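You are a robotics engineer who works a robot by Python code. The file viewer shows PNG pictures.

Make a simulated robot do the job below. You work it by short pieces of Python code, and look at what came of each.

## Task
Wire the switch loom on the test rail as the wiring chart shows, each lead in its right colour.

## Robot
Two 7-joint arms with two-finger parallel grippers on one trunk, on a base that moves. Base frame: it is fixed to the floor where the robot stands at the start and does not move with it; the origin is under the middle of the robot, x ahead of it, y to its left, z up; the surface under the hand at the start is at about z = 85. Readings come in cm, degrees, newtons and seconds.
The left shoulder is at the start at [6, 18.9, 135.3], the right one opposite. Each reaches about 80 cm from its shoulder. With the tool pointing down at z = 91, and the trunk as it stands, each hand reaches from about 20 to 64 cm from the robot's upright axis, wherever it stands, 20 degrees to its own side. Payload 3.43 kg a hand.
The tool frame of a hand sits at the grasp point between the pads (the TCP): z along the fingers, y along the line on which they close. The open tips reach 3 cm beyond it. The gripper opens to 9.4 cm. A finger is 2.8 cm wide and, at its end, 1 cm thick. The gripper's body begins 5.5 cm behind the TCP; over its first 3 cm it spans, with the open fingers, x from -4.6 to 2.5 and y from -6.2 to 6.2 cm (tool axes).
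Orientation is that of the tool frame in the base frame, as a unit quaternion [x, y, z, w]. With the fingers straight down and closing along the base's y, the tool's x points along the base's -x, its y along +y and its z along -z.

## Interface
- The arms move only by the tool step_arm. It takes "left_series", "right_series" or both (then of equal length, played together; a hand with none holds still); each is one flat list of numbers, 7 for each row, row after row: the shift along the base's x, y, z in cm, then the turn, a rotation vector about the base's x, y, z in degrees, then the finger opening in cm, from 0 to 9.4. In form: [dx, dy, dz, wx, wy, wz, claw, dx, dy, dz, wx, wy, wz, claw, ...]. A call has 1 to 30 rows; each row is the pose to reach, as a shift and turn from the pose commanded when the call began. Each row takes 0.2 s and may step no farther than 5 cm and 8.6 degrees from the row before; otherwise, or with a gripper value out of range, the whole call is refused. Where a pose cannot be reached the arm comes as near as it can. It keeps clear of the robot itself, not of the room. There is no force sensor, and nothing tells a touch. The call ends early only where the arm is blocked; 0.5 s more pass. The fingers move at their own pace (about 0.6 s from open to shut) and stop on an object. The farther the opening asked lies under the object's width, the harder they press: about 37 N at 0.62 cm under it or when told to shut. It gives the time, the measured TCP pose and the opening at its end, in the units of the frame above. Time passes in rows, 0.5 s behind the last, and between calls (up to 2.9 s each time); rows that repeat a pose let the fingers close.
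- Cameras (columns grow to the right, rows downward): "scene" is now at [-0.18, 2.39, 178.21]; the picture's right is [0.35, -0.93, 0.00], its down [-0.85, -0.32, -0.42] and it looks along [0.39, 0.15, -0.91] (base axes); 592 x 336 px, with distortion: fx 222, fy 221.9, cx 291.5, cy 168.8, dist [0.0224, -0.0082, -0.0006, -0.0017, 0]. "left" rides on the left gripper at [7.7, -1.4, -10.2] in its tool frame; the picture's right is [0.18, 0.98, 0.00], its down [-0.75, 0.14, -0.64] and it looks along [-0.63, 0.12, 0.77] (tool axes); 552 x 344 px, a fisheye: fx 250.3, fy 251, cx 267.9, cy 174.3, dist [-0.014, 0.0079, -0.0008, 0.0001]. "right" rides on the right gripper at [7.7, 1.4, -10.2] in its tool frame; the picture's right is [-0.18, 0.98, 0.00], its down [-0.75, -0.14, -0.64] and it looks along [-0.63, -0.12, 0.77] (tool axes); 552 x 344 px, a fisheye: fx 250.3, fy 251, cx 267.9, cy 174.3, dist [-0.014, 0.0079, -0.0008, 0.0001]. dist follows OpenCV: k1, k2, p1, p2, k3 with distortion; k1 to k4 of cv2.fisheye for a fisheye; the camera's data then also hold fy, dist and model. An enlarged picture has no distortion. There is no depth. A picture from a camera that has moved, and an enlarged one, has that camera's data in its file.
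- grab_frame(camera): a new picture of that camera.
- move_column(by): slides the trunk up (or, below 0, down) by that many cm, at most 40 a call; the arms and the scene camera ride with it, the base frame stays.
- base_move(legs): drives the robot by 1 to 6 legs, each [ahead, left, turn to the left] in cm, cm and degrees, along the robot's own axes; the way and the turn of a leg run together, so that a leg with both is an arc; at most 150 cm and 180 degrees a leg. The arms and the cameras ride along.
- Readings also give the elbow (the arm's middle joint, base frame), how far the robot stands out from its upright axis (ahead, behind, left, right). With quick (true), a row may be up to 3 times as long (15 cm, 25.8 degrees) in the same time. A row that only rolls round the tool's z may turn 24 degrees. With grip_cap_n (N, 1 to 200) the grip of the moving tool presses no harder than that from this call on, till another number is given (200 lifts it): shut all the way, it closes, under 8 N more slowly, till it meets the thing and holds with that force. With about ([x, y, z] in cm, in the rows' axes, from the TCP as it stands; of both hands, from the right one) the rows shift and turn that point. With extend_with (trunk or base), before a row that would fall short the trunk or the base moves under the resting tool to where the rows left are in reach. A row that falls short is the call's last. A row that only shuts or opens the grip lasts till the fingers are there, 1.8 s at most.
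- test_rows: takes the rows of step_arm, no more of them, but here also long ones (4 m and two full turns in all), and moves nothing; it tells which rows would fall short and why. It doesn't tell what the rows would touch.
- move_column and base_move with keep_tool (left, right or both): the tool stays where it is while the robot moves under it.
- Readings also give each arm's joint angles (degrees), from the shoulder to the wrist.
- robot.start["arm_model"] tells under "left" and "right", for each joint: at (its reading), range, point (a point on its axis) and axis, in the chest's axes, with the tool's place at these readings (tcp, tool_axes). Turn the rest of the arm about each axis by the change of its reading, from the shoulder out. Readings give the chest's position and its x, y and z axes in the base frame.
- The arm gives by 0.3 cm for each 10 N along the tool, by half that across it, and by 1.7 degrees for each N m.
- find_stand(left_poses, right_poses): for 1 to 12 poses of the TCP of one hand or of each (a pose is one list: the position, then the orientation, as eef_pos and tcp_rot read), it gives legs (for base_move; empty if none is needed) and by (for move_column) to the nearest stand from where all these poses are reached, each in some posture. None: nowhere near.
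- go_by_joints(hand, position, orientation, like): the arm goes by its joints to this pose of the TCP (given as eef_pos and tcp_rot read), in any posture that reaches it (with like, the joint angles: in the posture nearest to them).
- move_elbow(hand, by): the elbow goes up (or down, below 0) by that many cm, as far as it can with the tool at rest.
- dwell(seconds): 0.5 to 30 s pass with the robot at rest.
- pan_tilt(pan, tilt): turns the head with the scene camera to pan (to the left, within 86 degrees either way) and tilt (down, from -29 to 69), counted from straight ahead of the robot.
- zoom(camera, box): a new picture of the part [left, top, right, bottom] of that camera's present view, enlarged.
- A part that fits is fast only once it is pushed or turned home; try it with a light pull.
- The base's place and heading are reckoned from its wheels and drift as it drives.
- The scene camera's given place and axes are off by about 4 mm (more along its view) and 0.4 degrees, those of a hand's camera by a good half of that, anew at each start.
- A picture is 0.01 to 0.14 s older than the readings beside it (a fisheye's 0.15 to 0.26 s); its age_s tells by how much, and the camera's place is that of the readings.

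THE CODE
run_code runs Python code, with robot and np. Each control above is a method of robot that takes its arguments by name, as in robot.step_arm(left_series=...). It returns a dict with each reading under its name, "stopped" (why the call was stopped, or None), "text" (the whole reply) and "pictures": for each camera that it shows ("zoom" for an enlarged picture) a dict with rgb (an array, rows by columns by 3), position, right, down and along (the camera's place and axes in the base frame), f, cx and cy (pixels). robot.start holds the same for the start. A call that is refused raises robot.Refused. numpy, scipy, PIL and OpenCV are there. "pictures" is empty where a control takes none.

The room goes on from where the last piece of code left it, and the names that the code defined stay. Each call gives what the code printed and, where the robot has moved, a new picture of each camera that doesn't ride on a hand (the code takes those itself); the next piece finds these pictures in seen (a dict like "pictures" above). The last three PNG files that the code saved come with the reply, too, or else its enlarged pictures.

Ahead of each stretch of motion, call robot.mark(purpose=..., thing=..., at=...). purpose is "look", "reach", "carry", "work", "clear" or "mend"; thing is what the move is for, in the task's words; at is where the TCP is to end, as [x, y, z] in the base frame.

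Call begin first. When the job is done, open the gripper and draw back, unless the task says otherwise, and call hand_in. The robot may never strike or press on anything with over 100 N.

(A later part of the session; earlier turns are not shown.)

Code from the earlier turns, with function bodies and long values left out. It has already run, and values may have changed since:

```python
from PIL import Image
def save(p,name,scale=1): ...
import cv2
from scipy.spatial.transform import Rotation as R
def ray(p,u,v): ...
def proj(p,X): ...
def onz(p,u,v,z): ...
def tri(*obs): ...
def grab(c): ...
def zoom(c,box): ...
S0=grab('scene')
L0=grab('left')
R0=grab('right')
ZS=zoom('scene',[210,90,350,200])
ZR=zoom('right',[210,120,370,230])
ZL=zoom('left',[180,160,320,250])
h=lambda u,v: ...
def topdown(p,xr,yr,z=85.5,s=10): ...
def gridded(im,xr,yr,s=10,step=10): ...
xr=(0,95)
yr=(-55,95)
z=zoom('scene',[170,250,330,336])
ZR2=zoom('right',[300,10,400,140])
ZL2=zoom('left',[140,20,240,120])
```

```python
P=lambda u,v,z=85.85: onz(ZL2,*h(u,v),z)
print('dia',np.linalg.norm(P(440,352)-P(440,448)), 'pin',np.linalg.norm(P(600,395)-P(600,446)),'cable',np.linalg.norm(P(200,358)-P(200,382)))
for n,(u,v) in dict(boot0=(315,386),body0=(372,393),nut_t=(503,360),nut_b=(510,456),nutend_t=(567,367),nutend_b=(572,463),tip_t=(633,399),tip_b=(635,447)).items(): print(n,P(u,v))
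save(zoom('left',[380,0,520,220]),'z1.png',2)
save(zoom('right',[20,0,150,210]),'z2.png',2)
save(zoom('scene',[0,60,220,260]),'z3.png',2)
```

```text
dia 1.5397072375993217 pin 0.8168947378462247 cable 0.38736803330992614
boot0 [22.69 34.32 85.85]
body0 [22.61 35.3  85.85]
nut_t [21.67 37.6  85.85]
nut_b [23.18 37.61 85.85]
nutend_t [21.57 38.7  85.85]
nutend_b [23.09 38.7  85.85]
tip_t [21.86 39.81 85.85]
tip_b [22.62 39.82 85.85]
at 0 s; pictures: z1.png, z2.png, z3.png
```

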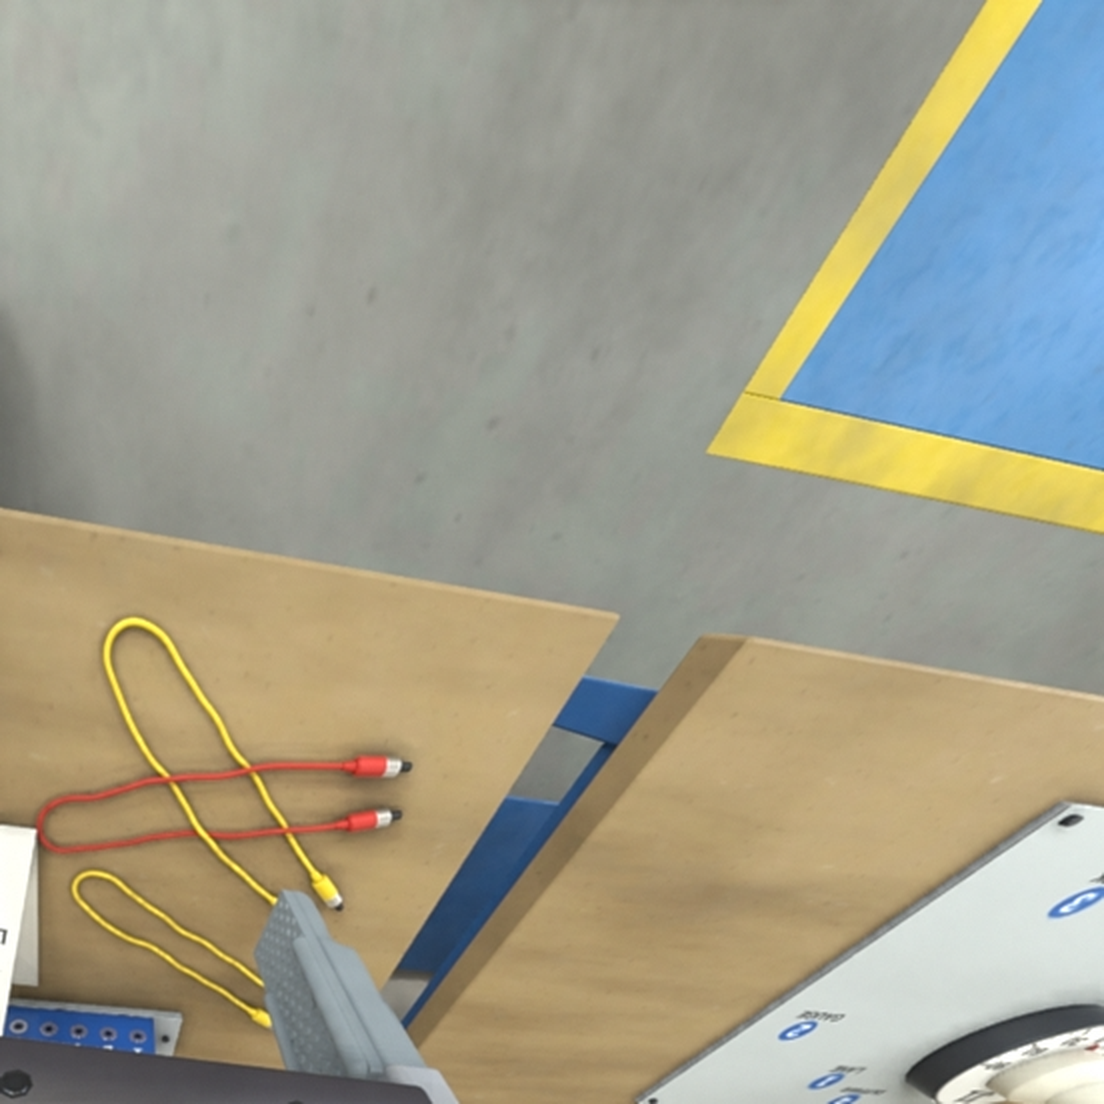

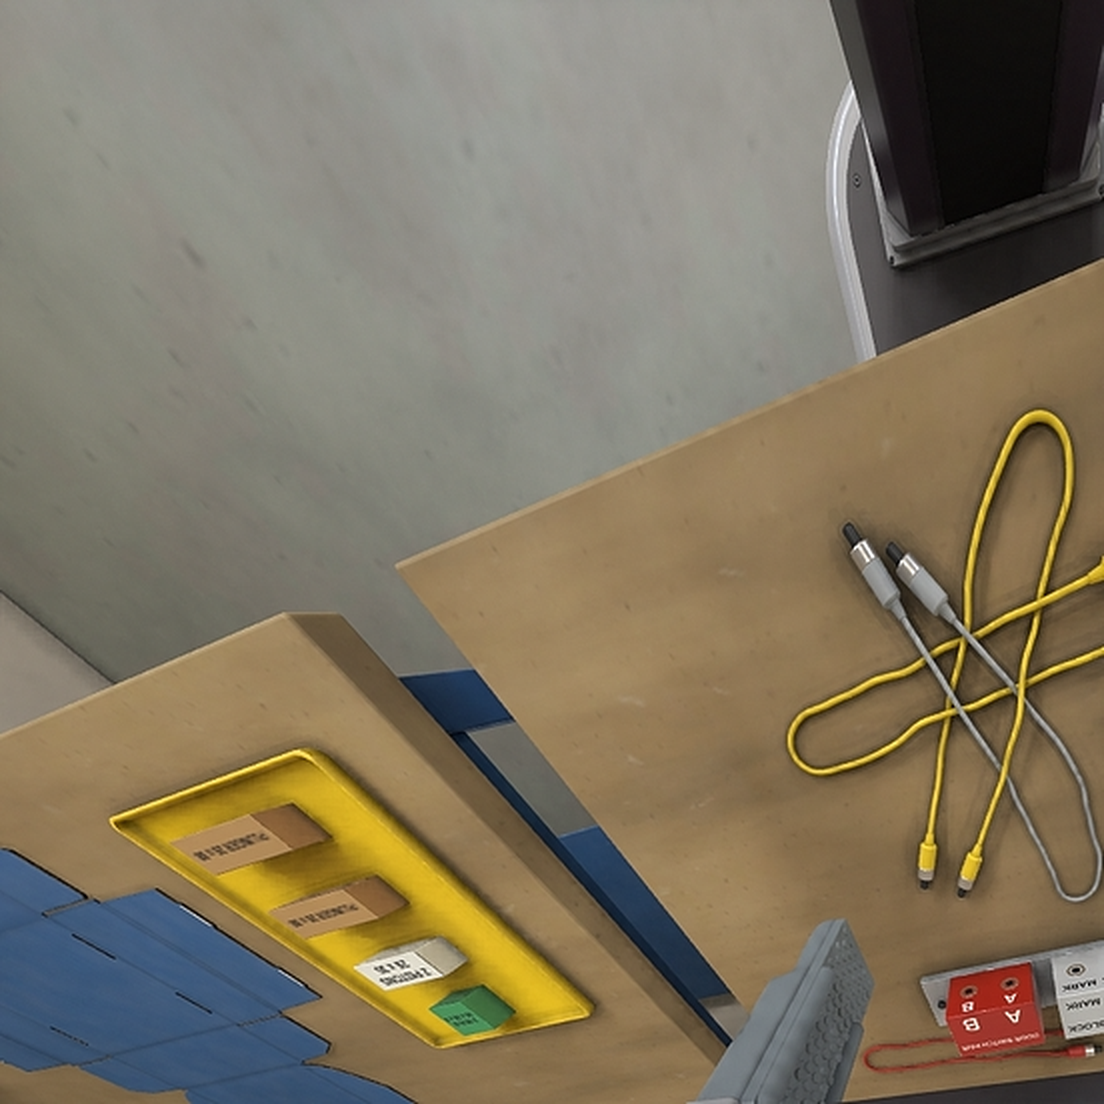

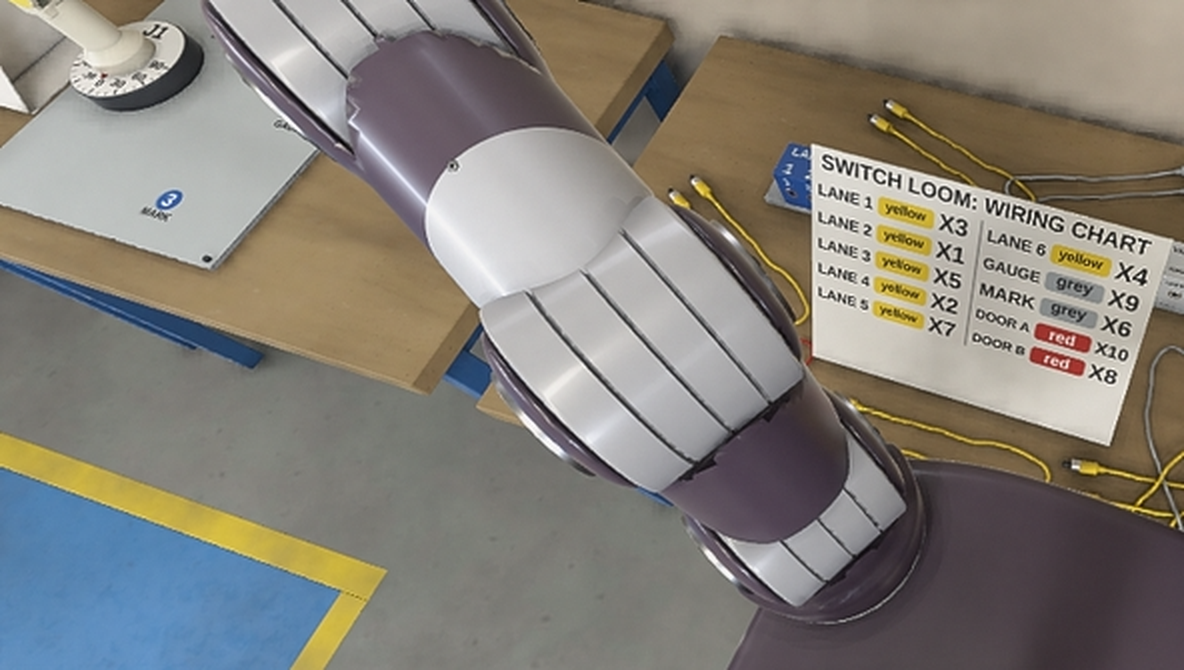

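```python
Za=zoom('left',[380,0,520,220]);Zb=zoom('right',[20,0,150,210])
for z in (0,10,20,30):
    print(z,'shelf L front',onz(Za,*h(530,800),z),'back',onz(Za,*h(412,972),z),'| R front',onz(Zb,*h(580,831),z),'back',onz(Zb,*h(715,996),z))
for z in (20,25,30,35): print(z,'column foot',onz(Zb,*h(945,222),z),onz(Zb,*h(1045,192),z),'base side',onz(Zb,*h(850,320),z),onz(Zb,*h(826,180),z))
print('table edge',onz(Zb,*h(396,566),85),onz(Zb,*h(1100,260),85),onz(Za,*h(0,511),85),onz(Za,*h(618,614),85))
AM=robot.start['arm_model']
def fk(hand,q,chest=None):
    m=AM[hand]; Rm=np.eye(3); t=np.zeros(3); pts=[]
    for i in range(7):
        a=np.array(m['axis'][i]);a=a/np.linalg.norm(a);p=np.array(m['point'][i])
        pts.append(Rm@p+t)
        Ri=R.from_rotvec(a*np.radians(q[i]-m['at'][i])).as_matrix()
        t=Rm@(p-Ri@p)+t; Rm=Rm@Ri
    tcp=Rm@np.array(m['tcp'])+t; Rt=Rm@np.array(m['tool_axes']).T
    if chest is not None:
        c,Rc=chest; tcp=Rc@tcp+c; Rt=Rc@Rt; pts=[Rc@p+c for p in pts]
    return tcp,Rt,np.array(pts)
from scipy.optimize import least_squares
def ik(hand,pos,Rt,chest,seeds=None,n=12,margin=2):
    rg=np.array(AM[hand]['range']);lo=rg[:,0]+margin;hi=rg[:,1]-margin
    rng=np.random.default_rng(0);out=[]
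    S=list(seeds or [])+[rng.uniform(lo,hi) for _ in range(n)]
    for s in S:
        s=np.clip(s,lo+.1,hi-.1)
        def f(q):
            p,Rr,_=fk(hand,q,chest)
            return np.r_[p-pos,30*R.from_matrix(Rr@Rt.T).as_rotvec(),0.0005*(q-s)]
        r=least_squares(f,s,bounds=(lo,hi),max_nfev=60)
        e=np.linalg.norm(r.fun[:6])
        if e<0.15: out.append(r.x)
    return out
def CH(x,y,hd=0,z=135.37): return (np.array([x,y,z]),R.from_euler('z',hd,degrees=True).as_matrix())
print(fk('right',robot.start['right_joint angles'],CH(0.02,0.04))[0])
f_=np.array([0.9988,0.049,0]);e_=np.array([-0.049,0.9988,0]);u_=0.517*f_+np.array([0,0,0.856]);n_=np.cross(e_,u_)
top=np.array([48.6,3.2,111.0])+21*e_
for ch in (CH(0,0),CH(-1,15),CH(8,18),CH(10,20,0,141)):
  for al in (0,20,30,40):
    a=np.radians(al); z=-np.cos(a)*u_+np.sin(a)*e_; 
    for sg in (1,-1):
        x=sg*(np.sin(a)*u_+np.cos(a)*e_); Rt=np.stack([x,np.cross(z,x),z],1)
        s=ik('right',top-0.5*u_,Rt,ch,n=5)
        print(ch[0],al,sg,len(s),s[0].round(0) if s else '')
```

```text
0 shelf L front [ 36.34 163.97   0.  ] back [ 98.07 167.41   0.  ] | R front [  51.27 -127.83    0.  ] back [ 111.69 -124.78    0.  ]
10 shelf L front [ 34.5  154.83  10.  ] back [ 91.27 157.99  10.  ] | R front [  49.35 -118.31   10.  ] back [ 105.05 -115.5    10.  ]
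20 shelf L front [ 32.66 145.69  20.  ] back [ 84.47 148.57  20.  ] | R front [  47.42 -108.78   20.  ] back [  98.41 -106.21   20.  ]
30 shelf L front [ 30.82 136.54  30.  ] back [ 77.67 139.15  30.  ] | R front [ 45.5  -99.26  30.  ] back [ 91.77 -96.92  30.  ]
20 column foot [-11.56  -5.64  20.  ] [-11.24   7.02  20.  ] base side [ -6.9  -20.23  20.  ] [-16.96 -19.23  20.  ]
25 column foot [-9.79 -5.64 25.  ] [-9.49  6.43 25.  ] base side [ -5.35 -19.57  25.  ] [-14.94 -18.61  25.  ]
30 column foot [-8.03 -5.65 30.  ] [-7.73  5.83 30.  ] base side [ -3.8 -18.9  30. ] [-12.92 -17.99  30.  ]
35 column foot [-6.26 -5.66 35.  ] [-5.98  5.24 35.  ] base side [ -2.25 -18.23  35.  ] [-10.91 -17.37  35.  ]
table edge [ 16.86 -45.61  85.  ] [13.93  1.87 85.  ] [11.21 41.29 85.  ] [ 8.48 82.88 85.  ]
[ 34.    -7.64 118.06]
[  0.     0.   135.37] 0 1 0 
[  0.     0.   135.37] 0 -1 0 
[  0.     0.   135.37] 20 1 0 
[  0.     0.   135.37] 20 -1 0 
[  0.     0.   135.37] 30 1 0 
[  0.     0.   135.37] 30 -1 0 
[  0.     0.   135.37] 40 1 0 
[  0.     0.   135.37] 40 -1 0 
[ -1.    15.   135.37] 0 1 0 
[ -1.    15.   135.37] 0 -1 0 
[ -1.    15.   135.37] 20 1 1 [ -22.   76.   12.   30. -151.  -86.  -73.]
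[ -1.    15.   135.37] 20 -1 2 [ -22.   80.   -2.   42. -151.  -84.  106.]
[ -1.    15.   135.37] 30 1 1 [ -19.   70.   19.   35. -142.  -80.  -80.]
[ -1.    15.   135.37] 30 -1 2 [ -19.   75.    3.   49. -142.  -77.   98.]
[ -1.    15.   135.37] 40 1 1 [ -17.   66.   24.   40. -132.  -76.  -87.]
[ -1.    15.   135.37] 40 -1 2 [ -17.   72.    7.   54. -132.  -74.   90.]
[  8.    18.   135.37] 0 1 0 
[  8.    18.   135.37] 0 -1 0 
[  8.    18.   135.37] 20 1 1 [ -23.   44.   40.   55. -148.  -67.  -84.]
[  8.    18.   135.37] 20 -1 2 [ -23.   56.   12.   77. -147.  -62.   93.]
[  8.    18.   135.37] 30 1 1 [ -20.   42.   42.   59. -138.  -65.  -93.]
[  8.    18.   135.37] 30 -1 2 [ -20.   54.   16.   80. -136.  -61.   83.]
[  8.    18.   135.37] 40 1 1 [ -16.   41.   45.   61. -127.  -65. -102.]
[  8.    18.   135.37] 40 -1 2 [ -16.   52.   20.   81. -125.  -61.   72.]
[ 10  20 141] 0 1 0 
[ 10  20 141] 0 -1 0 
[ 10  20 141] 20 1 1 [ -22.   48.   42.   58. -146.  -60.  -90.]
[ 10  20 141] 20 -1 2 [ -22.   60.   15.   79. -144.  -55.   86.]
[ 10  20 141] 30 1 2 [-18.  74. -12.  99.  49.  53.  72.]
[ 10  20 141] 30 -1 4 [ -18.   74.  -12.   99.   49.   53. -108.]
[ 10  20 141] 40 1 1 [ -15.   47.   47.   61. -125.  -61. -110.]
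[ 10  20 141] 40 -1 2 [ -15.   57.   26.   79. -123.  -58.   64.]
at 0 s; pictures: 022_zoom.png, 023_zoom.png
```

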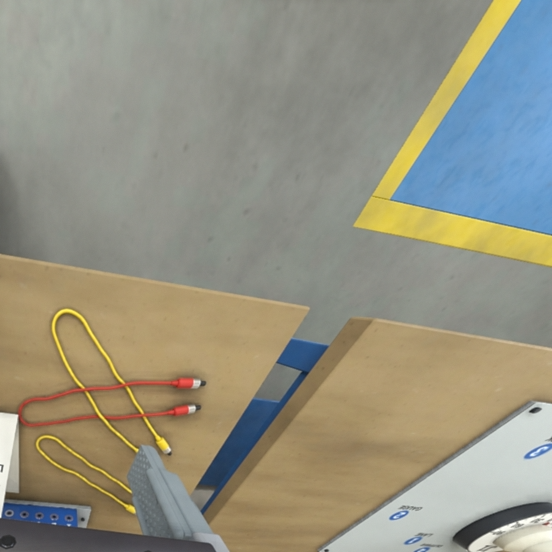

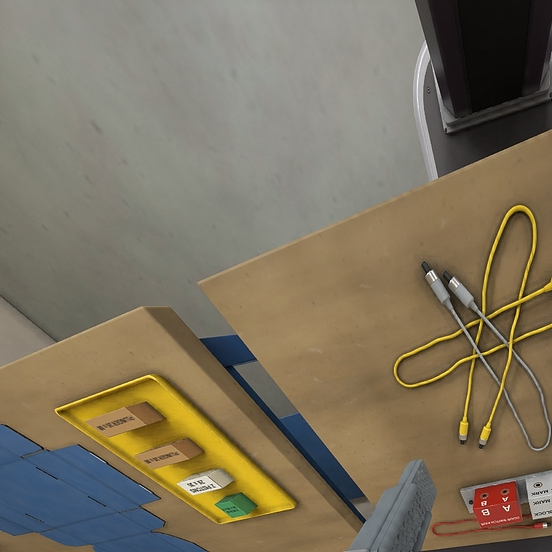

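```python
def Rz(a): return R.from_euler('z',a,degrees=True).as_matrix()
def quat(M): return list(map(float,R.from_matrix(M).as_quat()))
def pose7(p,M): return [float(v) for v in p]+quat(M)
def downR(yaw,pitch=0,roll=0):
    # plug direction = yaw; pitch>0: fingers point towards the plug's tip; roll>0: fingers point to the plug's left
    B=np.array([[-1,0,0],[0,1,0],[0,0,-1.]])
    return Rz(yaw)@R.from_euler('x',roll,degrees=True).as_matrix()@R.from_euler('y',-pitch,degrees=True).as_matrix()@B
a=np.radians(30); z=-np.cos(a)*u_+np.sin(a)*e_; x=(np.sin(a)*u_+np.cos(a)*e_)
Rc1=np.stack([x,np.cross(z,x),z],1); Rc2=np.stack([-x,np.cross(z,-x),z],1)
g=top-0.5*u_
park=np.array([40,-42.5,g[2]])
for ch in (CH(0,13),CH(0,16),CH(0,19)):
    for nm,Rc in (('cam up',Rc1),('cam low',Rc2)):
        for p,M in ((g-7*z,Rc),(g,Rc),(g+[-5,-5,12],Rc),(np.array([38,-15,g[2]+12]),Rz(-45)@Rc),(park+[0,0,6],Rz(-89)@Rc),(park,Rz(-89)@Rc),(park-7*Rz(-89)@z,Rz(-89)@Rc)):
            s=ik('right',p,M,ch,n=4); print(ch[0][:2],nm,p,s[0].round(0) if s else None)
print(robot.find_stand(right_poses=[pose7(g-6*z,Rc1),pose7(g,Rc1),pose7(park,Rz(-89)@Rc1)])['text'])
```

```text
[ 0. 13.] cam up [ 50.61  20.82 115.76] [ -17.   70.   14.   32. -143.  -88.  -76.]
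[ 0. 13.] cam up [ 47.31  24.16 110.57] [ -22.   69.   20.   36. -141.  -78.  -79.]
[ 0. 13.] cam up [ 42.31  19.16 122.57] [ -18.   33.   37.   56. -142.  -79.  -82.]
[ 0. 13.] cam up [ 38.   -15.   122.57] [  35.   25.   23.   96. -144.  -68.  -99.]
[ 0. 13.] cam up [ 40.   -42.5  116.57] [  62.   57.   13.   60. -138.  -72.  -79.]
[ 0. 13.] cam up [ 40.   -42.5  110.57] [  62.   65.   13.   57. -137.  -68.  -82.]
[ 0. 13.] cam up [ 36.72 -45.86 115.76] [  67.   62.   10.   54. -140.  -76.  -80.]
[ 0. 13.] cam low [ 50.61  20.82 115.76] [ -17.   75.   -0.   44. -143.  -85.  102.]
[ 0. 13.] cam low [ 47.31  24.16 110.57] [ -22.   74.    4.   50. -140.  -76.   99.]
[ 0. 13.] cam low [ 42.31  19.16 122.57] [ -18.   45.   10.   77. -141.  -74.   95.]
[ 0. 13.] cam low [ 38.   -15.   122.57] [  35.   29.   14.  102. -143.  -66.   80.]
[ 0. 13.] cam low [ 40.   -42.5  116.57] None
[ 0. 13.] cam low [ 40.   -42.5  110.57] None
[ 0. 13.] cam low [ 36.72 -45.86 115.76] None
[ 0. 16.] cam up [ 50.61  20.82 115.76] [ -14.   66.   18.   35. -145.  -87.  -80.]
[ 0. 16.] cam up [ 47.31  24.16 110.57] [ -19.   64.   24.   39. -142.  -78.  -82.]
[ 0. 16.] cam up [ 42.31  19.16 122.57] [ -15.   30.   39.   58. -144.  -79.  -85.]
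[ 0. 16.] cam up [ 38.   -15.   122.57] [  39.   28.   22.   92. -146.  -71.  -99.]
[ 0. 16.] cam up [ 40.   -42.5  116.57] [  64.   64.    8.   51. -140.  -77.  -76.]
[ 0. 16.] cam up [ 40.   -42.5  110.57] [  64.   73.    7.   47. -139.  -74.  -78.]
[ 0. 16.] cam up [ 36.72 -45.86 115.76] [  68.   72.    4.   43. -142.  -83.  -76.]
[ 0. 16.] cam low [ 50.61  20.82 115.76] [ -15.   71.    1.   48. -144.  -85.   98.]
[ 0. 16.] cam low [ 47.31  24.16 110.57] [ -19.   71.    5.   54. -141.  -75.   95.]
[ 0. 16.] cam low [ 42.31  19.16 122.57] [ -15.   43.   10.   80. -143.  -75.   92.]
[ 0. 16.] cam low [ 38.   -15.   122.57] [  39.   32.   13.   98. -146.  -70.   80.]
[ 0. 16.] cam low [ 40.   -42.5  116.57] None
[ 0. 16.] cam low [ 40.   -42.5  110.57] None
[ 0. 16.] cam low [ 36.72 -45.86 115.76] None
[ 0. 19.] cam up [ 50.61  20.82 115.76] [ -11.   62.   21.   37. -146.  -87.  -83.]
[ 0. 19.] cam up [ 47.31  24.16 110.57] [ -16.   61.   27.   41. -143.  -78.  -86.]
[ 0. 19.] cam up [ 42.31  19.16 122.57] [ -12.   29.   41.   59. -145.  -80.  -88.]
[ 0. 19.] cam up [ 38.   -15.   122.57] [  42.   31.   21.   87. -149.  -74.  -99.]
[ 0. 19.] cam up [ 40.   -42.5  116.57] [  65.   76.    0.   38. -141.  -85.  -71.]
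[ 0. 19.] cam up [ 40.   -42.5  110.57] [  65.   86.   -2.   33. -141.  -83.  -72.]
[ 0. 19.] cam up [ 36.72 -45.86 115.76] None
[ 0. 19.] cam low [ 50.61  20.82 115.76] [ -12.   69.    3.   52. -146.  -84.   95.]
[ 0. 19.] cam low [ 47.31  24.16 110.57] [ -16.   69.    7.   58. -142.  -74.   92.]
[ 0. 19.] cam low [ 42.31  19.16 122.57] [ -12.   42.   10.   82. -144.  -75.   89.]
[ 0. 19.] cam low [ 38.   -15.   122.57] [  42.   35.   12.   93. -148.  -73.   80.]
[ 0. 19.] cam low [ 40.   -42.5  116.57] None
[ 0. 19.] cam low [ 40.   -42.5  110.57] None
[ 0. 19.] cam low [ 36.72 -45.86 115.76] None
legs: [[15.0, 7.5, 0.0]]
by: 0.0
at 0 s; pictures: scene
```

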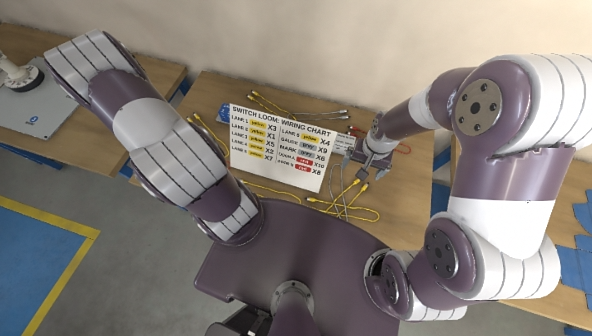

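```python
ST={}
def upd(r):
    for k,v in r.items():
        if k not in('pictures','text'): ST[k]=v
    return r
upd(robot.start)
def meas(hand): return np.array(ST[hand+'_eef_pos'],float),R.from_quat(ST[hand+'_tcp_rot']).as_matrix()
def chest(): return np.array(ST['chest position'],float),np.array(ST['chest axes'],float).T
robot.mark(purpose='reach',thing='wiring chart',at=[float(v) for v in g])
r=upd(robot.base_move(legs=[[0.5,15,0]])); print(r['text'])
S1=grab('scene');L1=grab('left');R1=grab('right')
save(R1,'right.png',2);save(L1,'left.png',2)
```

```text
time_s: 1.9
left_eef_pos: [21.29, 66.91, 114.19]
left_tcp_rot: [-0.003, 1.0, -0.002, 0.0]
left_gripper_width: 9.38
left_joint angles: [65.2, 8.9, 52.5, 85.4, 0.0, 33.3, -65.2]
left_elbow: [14.15, 50.59, 155.63]
right_eef_pos: [34.75, 8.18, 117.92]
right_tcp_rot: [-0.002, 1.0, -0.002, -0.001]
right_gripper_width: 9.4
right_joint angles: [-22.1, 13.9, 21.8, 119.6, -0.1, 24.7, 22.2]
right_elbow: [21.05, 2.22, 161.56]
trunk travel left (down, up): [-92.5, 6.5]
robot x, y, heading: [0.79, 15.32, 0.5]
stands out: [39.4, 23.0, 57.9, 27.1]
chest position: [0.64, 15.54, 135.3]
chest axes: [[1.0, 0.003, -0.0008], [-0.003, 1.0, -0.0029], [0.0008, 0.0029, 1.0]]
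head pan, tilt: [20.8, 65.3]
at 2 s; pictures: scene, right.png, left.png
```

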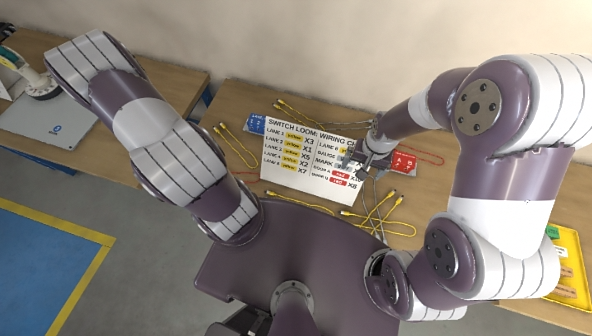

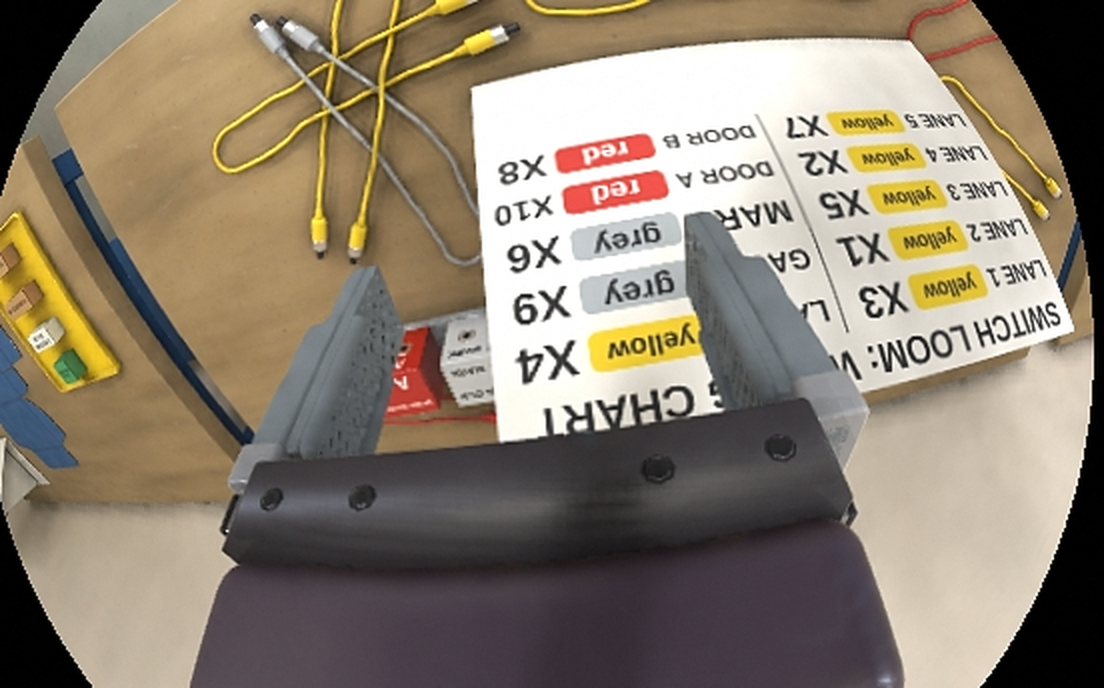

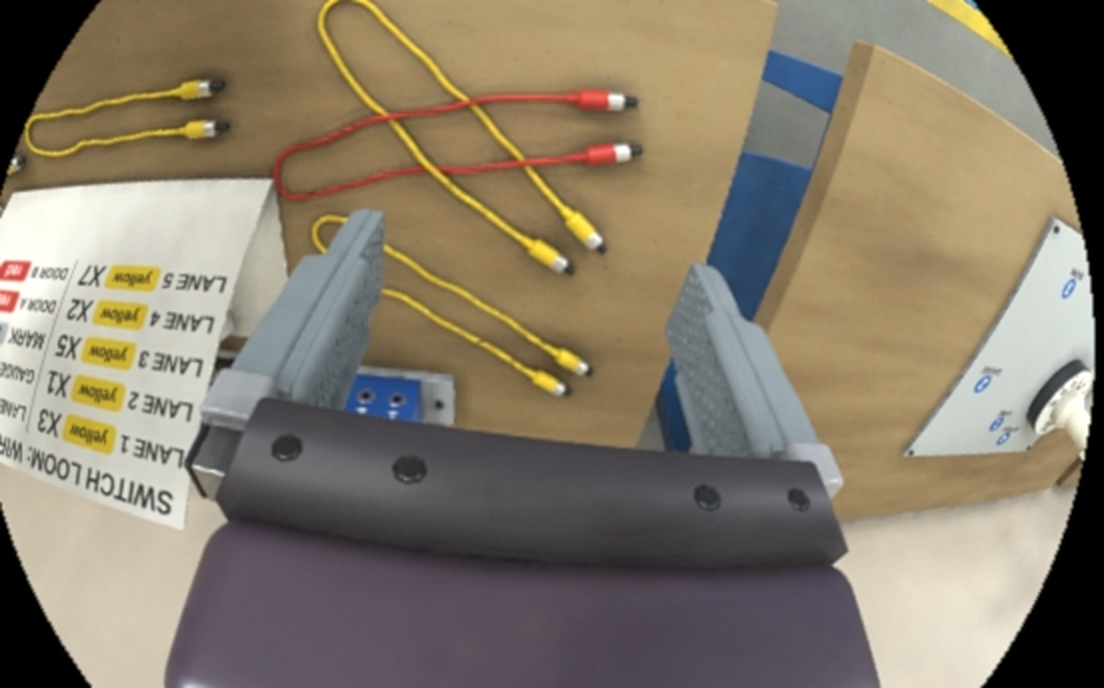

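```python
Zs1=zoom('scene',[240,100,400,215]); save(Zs1,'z1.png',2)
print('TL',tri((L1,*h(183,528)),(R1,*h(1072,330))))
print('BL',tri((L1,*h(274,178)),(R1,*h(908,40))))
print('BR',tri((L1,*h(12,194)),(R1,*h(472,88))))
q0=np.array(ST['right_joint angles'])
pre=g-9*z
sol=ik('right',pre,Rc1,chest(),seeds=[np.array([-14,60,18,45,-145,-87,-80.])],n=0); print(sol)
q1=sol[0]
for t in np.linspace(0,1,11):
    p,M,pts=fk('right',q0+t*(q1-q0),chest())
    print(round(t,1),p,'tips',p+3*M[:,2]+5.7*M[:,1],p+3*M[:,2]-5.7*M[:,1],'cam',p+M@[9,1.4,-10])
```

```text
TL (array([ 46.26,  45.62, 111.04]), [0.13, 0.13])
BL (array([31.1 , 44.91, 84.82]), [0.14, 0.14])
BR (array([33.38,  2.81, 85.43]), [0.1, 0.1])
[array([ -13.77,   65.19,   13.46,   38.58, -144.65,  -88.03,  -79.77])]
0.0 [ 34.68   7.97 118.01] tips [ 34.67  13.66 115.  ] [ 34.7    2.26 115.02] cam [ 25.68   9.37 128.  ]
0.1 [ 43.76   9.8  118.46] tips [ 42.38  15.17 115.19] [ 46.76   4.67 115.96] cam [ 32.58   7.18 125.61]
0.2 [ 51.5   12.98 120.1 ] tips [ 49.1   17.42 116.1 ] [ 56.79   9.49 118.91] cam [ 40.71   6.06 124.4 ]
0.3 [ 57.17  17.05 122.32] tips [ 54.44  20.16 117.39] [ 63.49  15.92 122.88] cam [ 49.07   6.46 124.6 ]
0.4 [ 60.42  21.37 124.43] tips [ 58.19  23.04 118.62] [ 66.3   22.82 126.63] cam [ 56.53   8.51 126.02]
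0.5 [ 61.34  25.19 125.76] tips [ 60.29  25.67 119.42] [ 65.46  28.88 129.06] cam [ 62.13  11.9  128.11]
0.6 [ 60.37  27.83 125.89] tips [ 60.87  27.62 119.47] [ 61.91  32.94 129.5 ] cam [ 65.3   15.95 130.08]
0.7 [ 58.22  28.74 124.71] tips [ 60.21  28.47 118.59] [ 56.94  34.2  127.88] cam [ 66.01  19.8  131.23]
0.8 [ 55.65  27.65 122.48] tips [ 58.73  27.84 116.83] [ 51.92  32.37 124.76] cam [ 64.74  22.61 131.15]
0.9 [ 53.3   24.58 119.76] tips [ 56.87  25.52 114.48] [ 47.85  27.74 121.09] cam [ 62.27  23.76 129.85]
1.0 [ 51.56  19.86 117.24] tips [ 55.02  21.54 112.07] [ 45.27  21.06 117.97] cam [ 59.41  23.05 127.79]
at 2 s; pictures: z1.png
```

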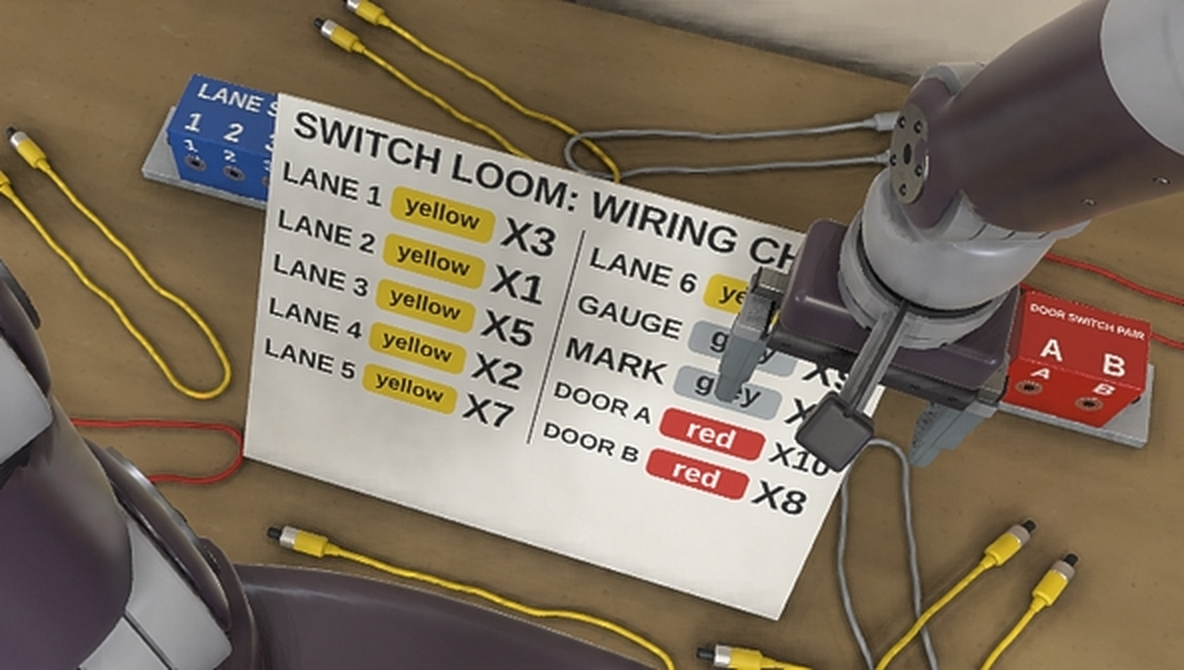

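```python
e_=np.array([-0.054,0.9985,0]);f_=np.array([0.9985,0.054,0]);u_=0.5*f_+np.array([0,0,0.866]);n_=np.cross(e_,u_)
top=np.array([46.26,45.62,111.1])-21*e_
a=np.radians(30); z=-np.cos(a)*u_+np.sin(a)*e_; x=(np.sin(a)*u_+np.cos(a)*e_)
Rc1=np.stack([x,np.cross(z,x),z],1); zc=z.copy()
g=top-0.5*u_
pre=g-10.5*zc
sol=ik('right',pre,Rc1,chest(),seeds=[np.array([-14,60,18,45,-145,-87,-80.])],n=0); print(sol,pre)
robot.mark(purpose='reach',thing='wiring chart',at=[float(v) for v in g])
r=upd(robot.go_by_joints(hand='right',position=[float(v) for v in pre],orientation=quat(Rc1),like=[float(v) for v in sol[0]])); print(r['text'])
R2=grab('right');save(R2,'right.png',2)
```

```text
[array([ -13.54,   63.99,   13.03,   38.62, -145.07,  -88.63,  -79.8 ])] [ 51.97  19.64 118.54]
time_s: 5.6
left_eef_pos: [21.42, 66.66, 114.21]
left_tcp_rot: [-0.003, 1.0, -0.001, 0.0]
left_gripper_width: 9.38
left_joint angles: [65.3, 9.4, 50.2, 87.3, 0.0, 33.1, -65.3]
left_elbow: [13.94, 50.48, 155.44]
right_eef_pos: [52.07, 19.71, 118.7]
right_tcp_rot: [0.691, 0.631, -0.01, -0.352]
right_gripper_width: 9.4
right_joint angles: [-13.7, 64.0, 9.0, 43.6, -145.2, -87.5, -80.2]
right_elbow: [36.11, 3.57, 143.39]
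trunk travel left (down, up): [-92.5, 6.5]
robot x, y, heading: [0.79, 15.3, 0.5]
stands out: [65.8, 23.0, 57.7, 26.6]
chest position: [0.75, 15.25, 134.76]
chest axes: [[1.0, 0.003, -0.0016], [-0.003, 1.0, -0.0014], [0.0016, 0.0014, 1.0]]
head pan, tilt: [20.8, 65.3]
at 6 s; pictures: scene, right.png
```

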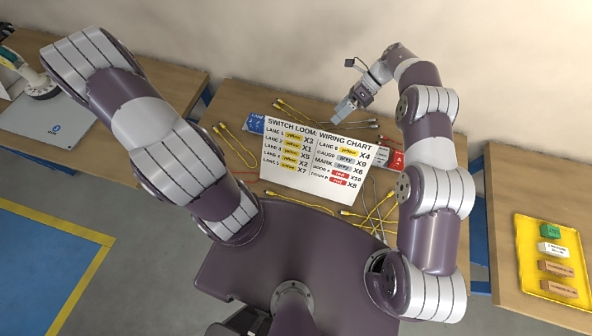

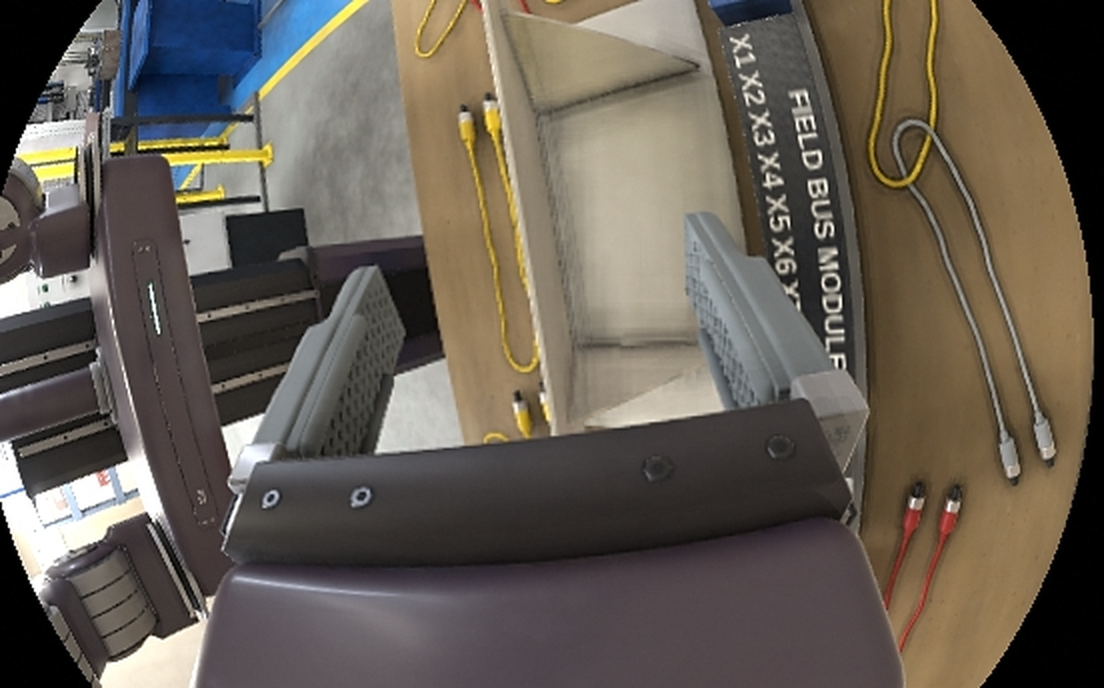

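```python
def overlay(p,polys,name,scale=2,color=(0,255,0)):
    im=cv2.resize(p['rgb'],None,fx=scale,fy=scale,interpolation=cv2.INTER_CUBIC)
    for P in polys:
        P=np.atleast_2d(P)
        if len(P)>1: P=np.concatenate([np.linspace(P[i],P[i+1],12) for i in range(len(P)-1)])
        uv=(np.atleast_2d(proj(p,P))+0.5)*scale-0.5
        for u,v in uv:
            if abs(u)<1e4 and abs(v)<1e4: cv2.circle(im,(int(round(u)),int(round(v))),2,color,-1)
    Image.fromarray(im).save(name)
Z=zoom('right',[200,20,400,220]); overlay(Z,[[top-21*e_,top+21*e_]],'z1.png')
Z2=zoom('right',[300,0,500,200]); save(Z2,'z2.png',2)
```

```text
at 6 s; pictures: z1.png, z2.png
```

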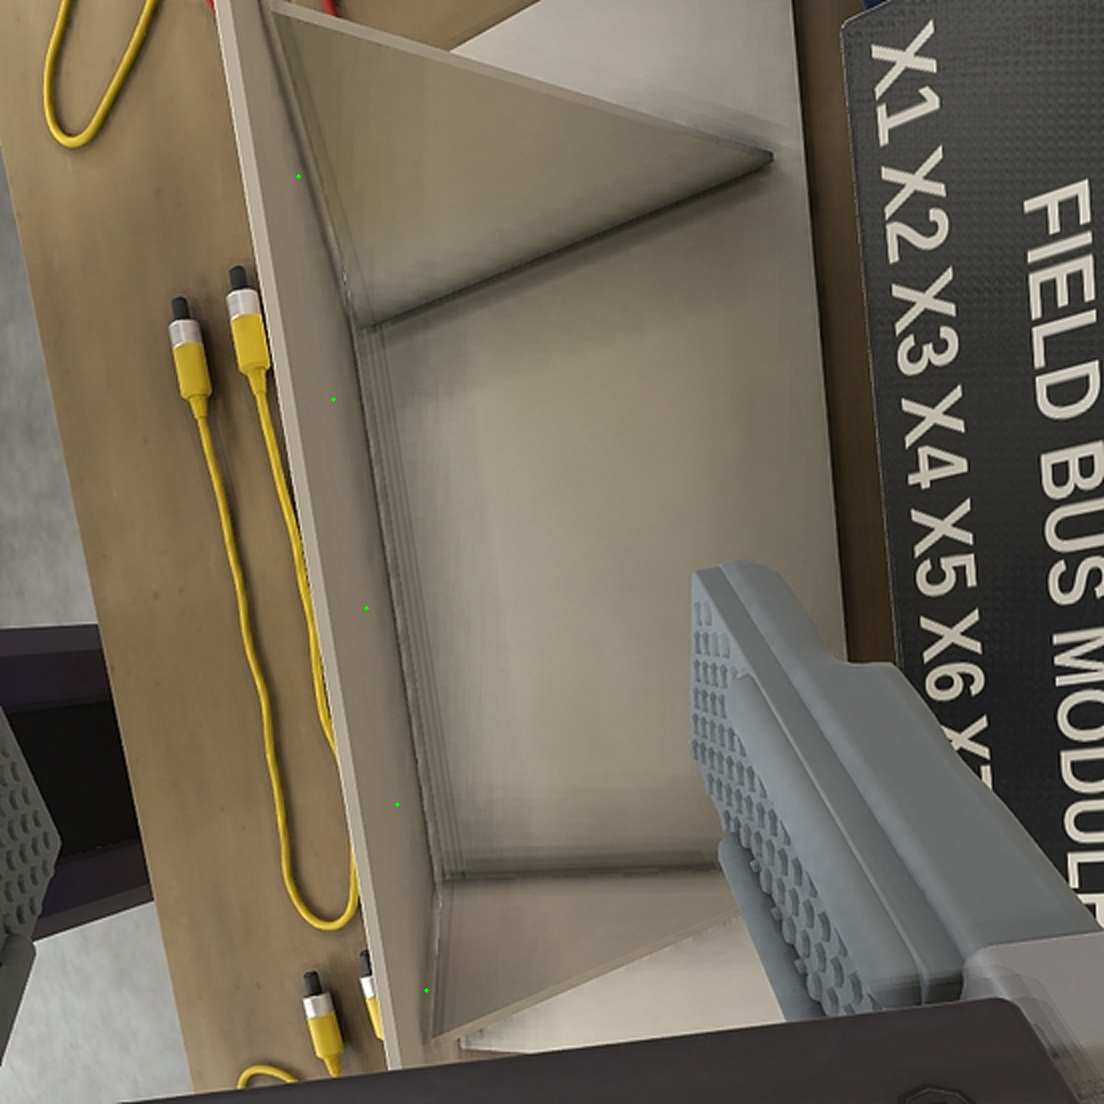

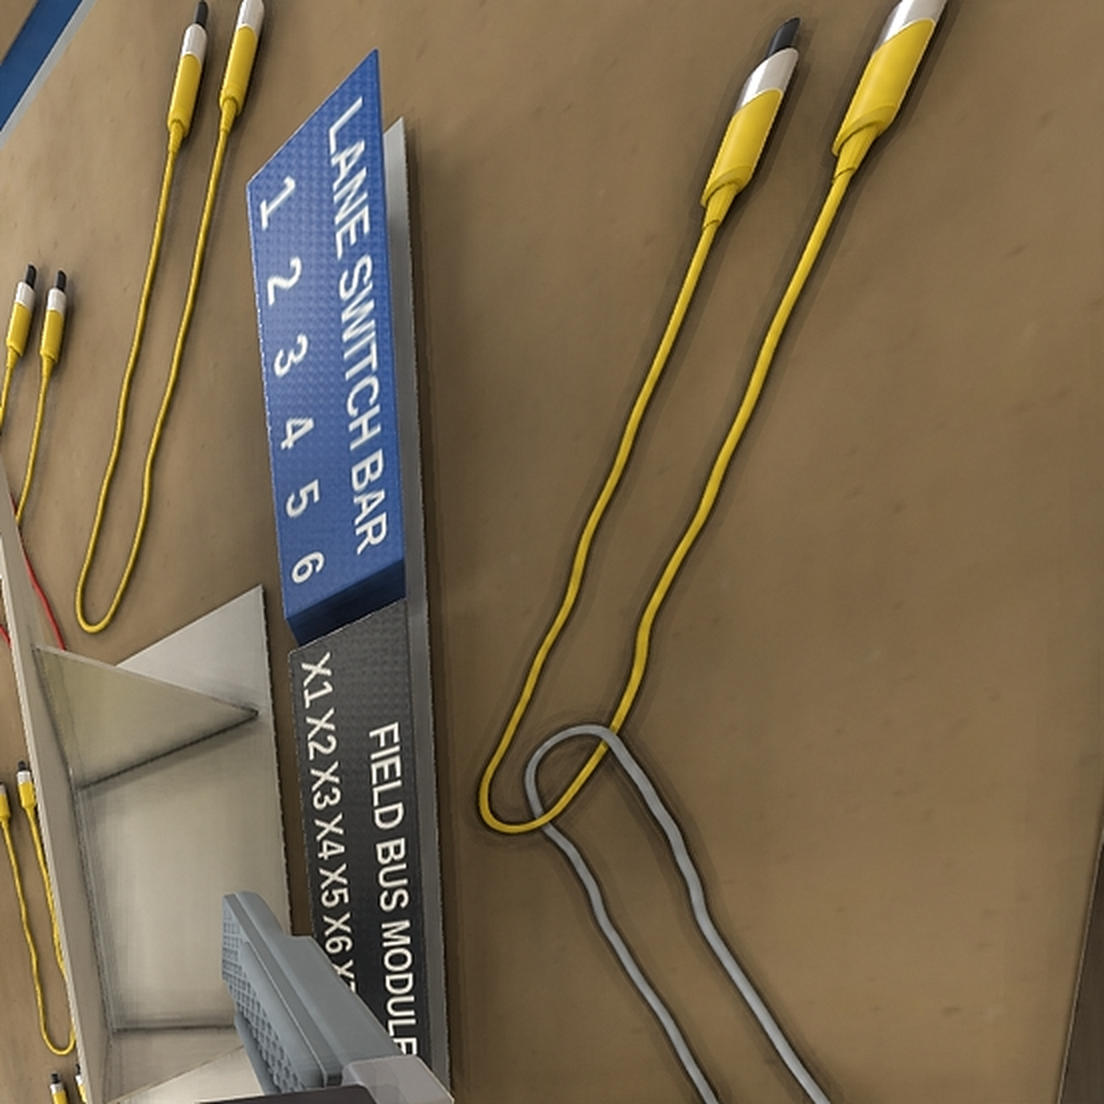

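```python
Zs=zoom('scene',[240,100,400,215]); save(Zs,'z1.png',2)
def plane_of(p,a,b):
    o,d1=ray(p,*a);_,d2=ray(p,*b);n=np.cross(d1,d2);n/=np.linalg.norm(n);return o,n
o1,n1=plane_of(Z,h(222,0),h(394,1066))
for zz in (110.5,111,111.5):
    print(zz,onz(Z,*h(268,290),zz),onz(Z,*h(323,640),zz),onz(Z,*h(394,1066),zz))
print('foot back edge',onz(Z,*h(795,50),85.3),onz(Z,*h(845,640),85.3),'foot corner',onz(Z2,*h(261,585),85.3))
print('X labels',[onz(Z,*h(u,v),94.5) for u,v in((905,85),(915,200),(925,320),(935,440),(945,550),(955,655))])
print('lane labels',[onz(Z2,*h(u,v),94.5) for u,v in((275,203),(283,283),(290,357),(297,432),(303,500),(308,567))])
```

```text
110.5 [ 45.65  28.98 110.5 ] [ 45.95  22.27 110.5 ] [ 46.46  13.05 110.5 ]
111 [ 46.02  28.79 111.  ] [ 46.31  22.25 111.  ] [ 46.81  13.29 111.  ]
111.5 [ 46.4   28.59 111.5 ] [ 46.68  22.24 111.5 ] [ 47.17  13.53 111.5 ]
foot back edge [49.87 39.92 85.3 ] [50.89 20.37 85.3 ] foot corner [49.56 45.34 85.3 ]
X labels [array([54.48, 34.33, 94.5 ]), array([54.67, 31.61, 94.5 ]), array([54.86, 28.68, 94.5 ]), array([55.06, 25.65, 94.5 ]), array([55.26, 22.79, 94.5 ]), array([55.48, 19.97, 94.5 ])]
lane labels [array([52.96, 56.37, 94.5 ]), array([53.23, 53.04, 94.5 ]), array([53.48, 49.85, 94.5 ]), array([53.73, 46.49, 94.5 ]), array([53.96, 43.32, 94.5 ]), array([54.14, 40.11, 94.5 ])]
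at 6 s; pictures: z1.png
```

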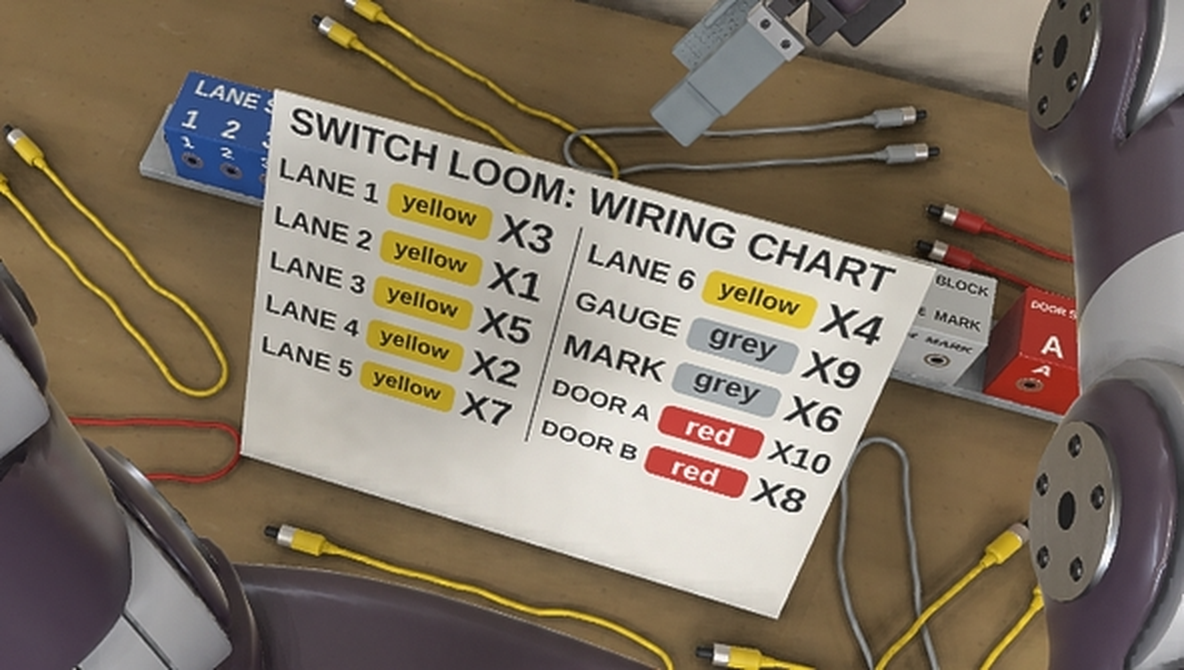

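```python
from scipy.spatial.transform import Slerp
from scipy.interpolate import PchipInterpolator
CMD={}; 
def sync(hand):
    p,M=meas(hand); CMD[hand]=(p,M,CMD.get(hand,(0,0,9.4))[2])
sync('left');sync('right')
CMD['right']=(pre.copy(),Rc1.copy(),9.4)
def plan(hand,wps,vmax=4.0,wmax=8.0,ease=True,nmin=1,start=None):
    """wps: list of (pos,rot or None,opening or None); smooth path through them -> list of poses"""
    p0,M0,g0=start or CMD[hand]
    P=[np.array(p0,float)];Ms=[M0];G=[g0]
    for w in wps:
        P.append(np.array(w[0],float)); Ms.append(Ms[-1] if w[1] is None else w[1]); G.append(G[-1] if len(w)<3 or w[2] is None else w[2])
    c=[0]
    for i in range(1,len(P)):
        c.append(c[-1]+max(np.linalg.norm(P[i]-P[i-1])/vmax,np.degrees(R.from_matrix(Ms[i]@Ms[i-1].T).magnitude())/wmax,1e-3))
    c=np.array(c); fp=PchipInterpolator(c,np.array(P)); fr=Slerp(c,R.from_matrix(np.array(Ms)))
    s=np.linspace(0,c[-1],600); pp=fp(s); rr=fr(s)
    d=np.maximum(np.linalg.norm(np.diff(pp,axis=0),axis=1)/vmax,np.degrees((rr[1:]*rr[:-1].inv()).magnitude())/wmax)+1e-9
    L=np.r_[0,np.cumsum(d)]; T=L[-1]
    if ease:
        n=max(nmin,int(np.ceil(T+1.2))); w=np.ones(n)
        if n>=3: w[0]=0.55; w[-1]=0.35
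        while T*w.max()/w.sum()>1.02: n+=1; w=np.ones(n); w[0]=0.55; w[-1]=0.35
    else:
        n=max(nmin,int(np.ceil(T))); w=np.ones(n)
    t=np.clip(np.interp(np.cumsum(w)/w.sum()*T,L,s),0,c[-1])
    return [(fp(k),fr(k).as_matrix(),float(np.interp(k,c,G))) for k in t]
def rows_of(hand,poses):
    p0,M0,_=CMD[hand]; out=[]; prev=np.zeros(3)
    for p,M,g_ in poses:
        w=R.from_matrix(M@M0.T).as_rotvec(); a=np.linalg.norm(w)
        if a>1e-6:
            w2=w/a*(a-2*np.pi)
            if np.linalg.norm(w2-prev)<np.linalg.norm(w-prev): w=w2
        prev=w
        out+=[*map(float,p-p0),*map(float,np.degrees(w)),float(np.clip(g_,0,9.4))]
    return out
def status(hand):
    p,M=meas(hand);pc,Mc,_=CMD[hand]
    print(hand,'t',ST['time_s'],'pos',p,'err',p-pc,'rot err',np.degrees(R.from_matrix(M@Mc.T).as_rotvec()),'grip',ST[hand+'_gripper_width'],'q',ST[hand+'_joint angles'],'chest',ST['chest position'])
def test(hand,poses):
    t=robot.test_rows(**{hand+'_series':rows_of(hand,poses[-30:] if len(poses)<=30 else [poses[i] for i in np.linspace(0,len(poses)-1,30).round().astype(int)])})['text']; print(t); return t
def run(hand,poses,quiet=False,**kw):
    nch=int(np.ceil(len(poses)/30)); 
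    for ch in np.array_split(np.arange(len(poses)),nch):
        ps=[poses[i] for i in ch]
        r=upd(robot.step_arm(**{hand+'_series':rows_of(hand,ps)},**kw))
        CMD[hand]=(np.array(ps[-1][0]),ps[-1][1],ps[-1][2])
        extra=[l for l in r['text'].split('\n') if l.split(':')[0] not in r]
        if r['stopped'] or extra: print('STOPPED' if r['stopped'] else 'NOTE',r['stopped'],extra)
        if r['stopped']:
            status(hand); sync(hand); return False
    if not quiet: status(hand)
    return True
def grip(hand,w,n=1,**kw):
    p,M,_=CMD[hand]; return run(hand,[(p,M,w)]*n,**kw)
top=np.array([46.4,24.6,111.0]); g=top-0.5*u_
ps=plan('right',[(g-4*zc,Rc1,4.0)],vmax=2.5)
test('right',ps); run('right',ps)
Z=zoom('right',[190,70,350,230]); overlay(Z,[[top-6*e_,top+6*e_]],'z1.png')
```

```text
every row is in reach
right t 7.0 pos [ 47.99  22.57 113.46] err [ 0.   -0.11 -0.11] rot err [0.1  0.16 0.02] grip 4.01 q [-17.7, 59.8, 16.8, 52.0, -142.2, -76.2, -84.7] chest [0.74, 15.26, 134.76]
at 7 s; pictures: scene, z1.png
```

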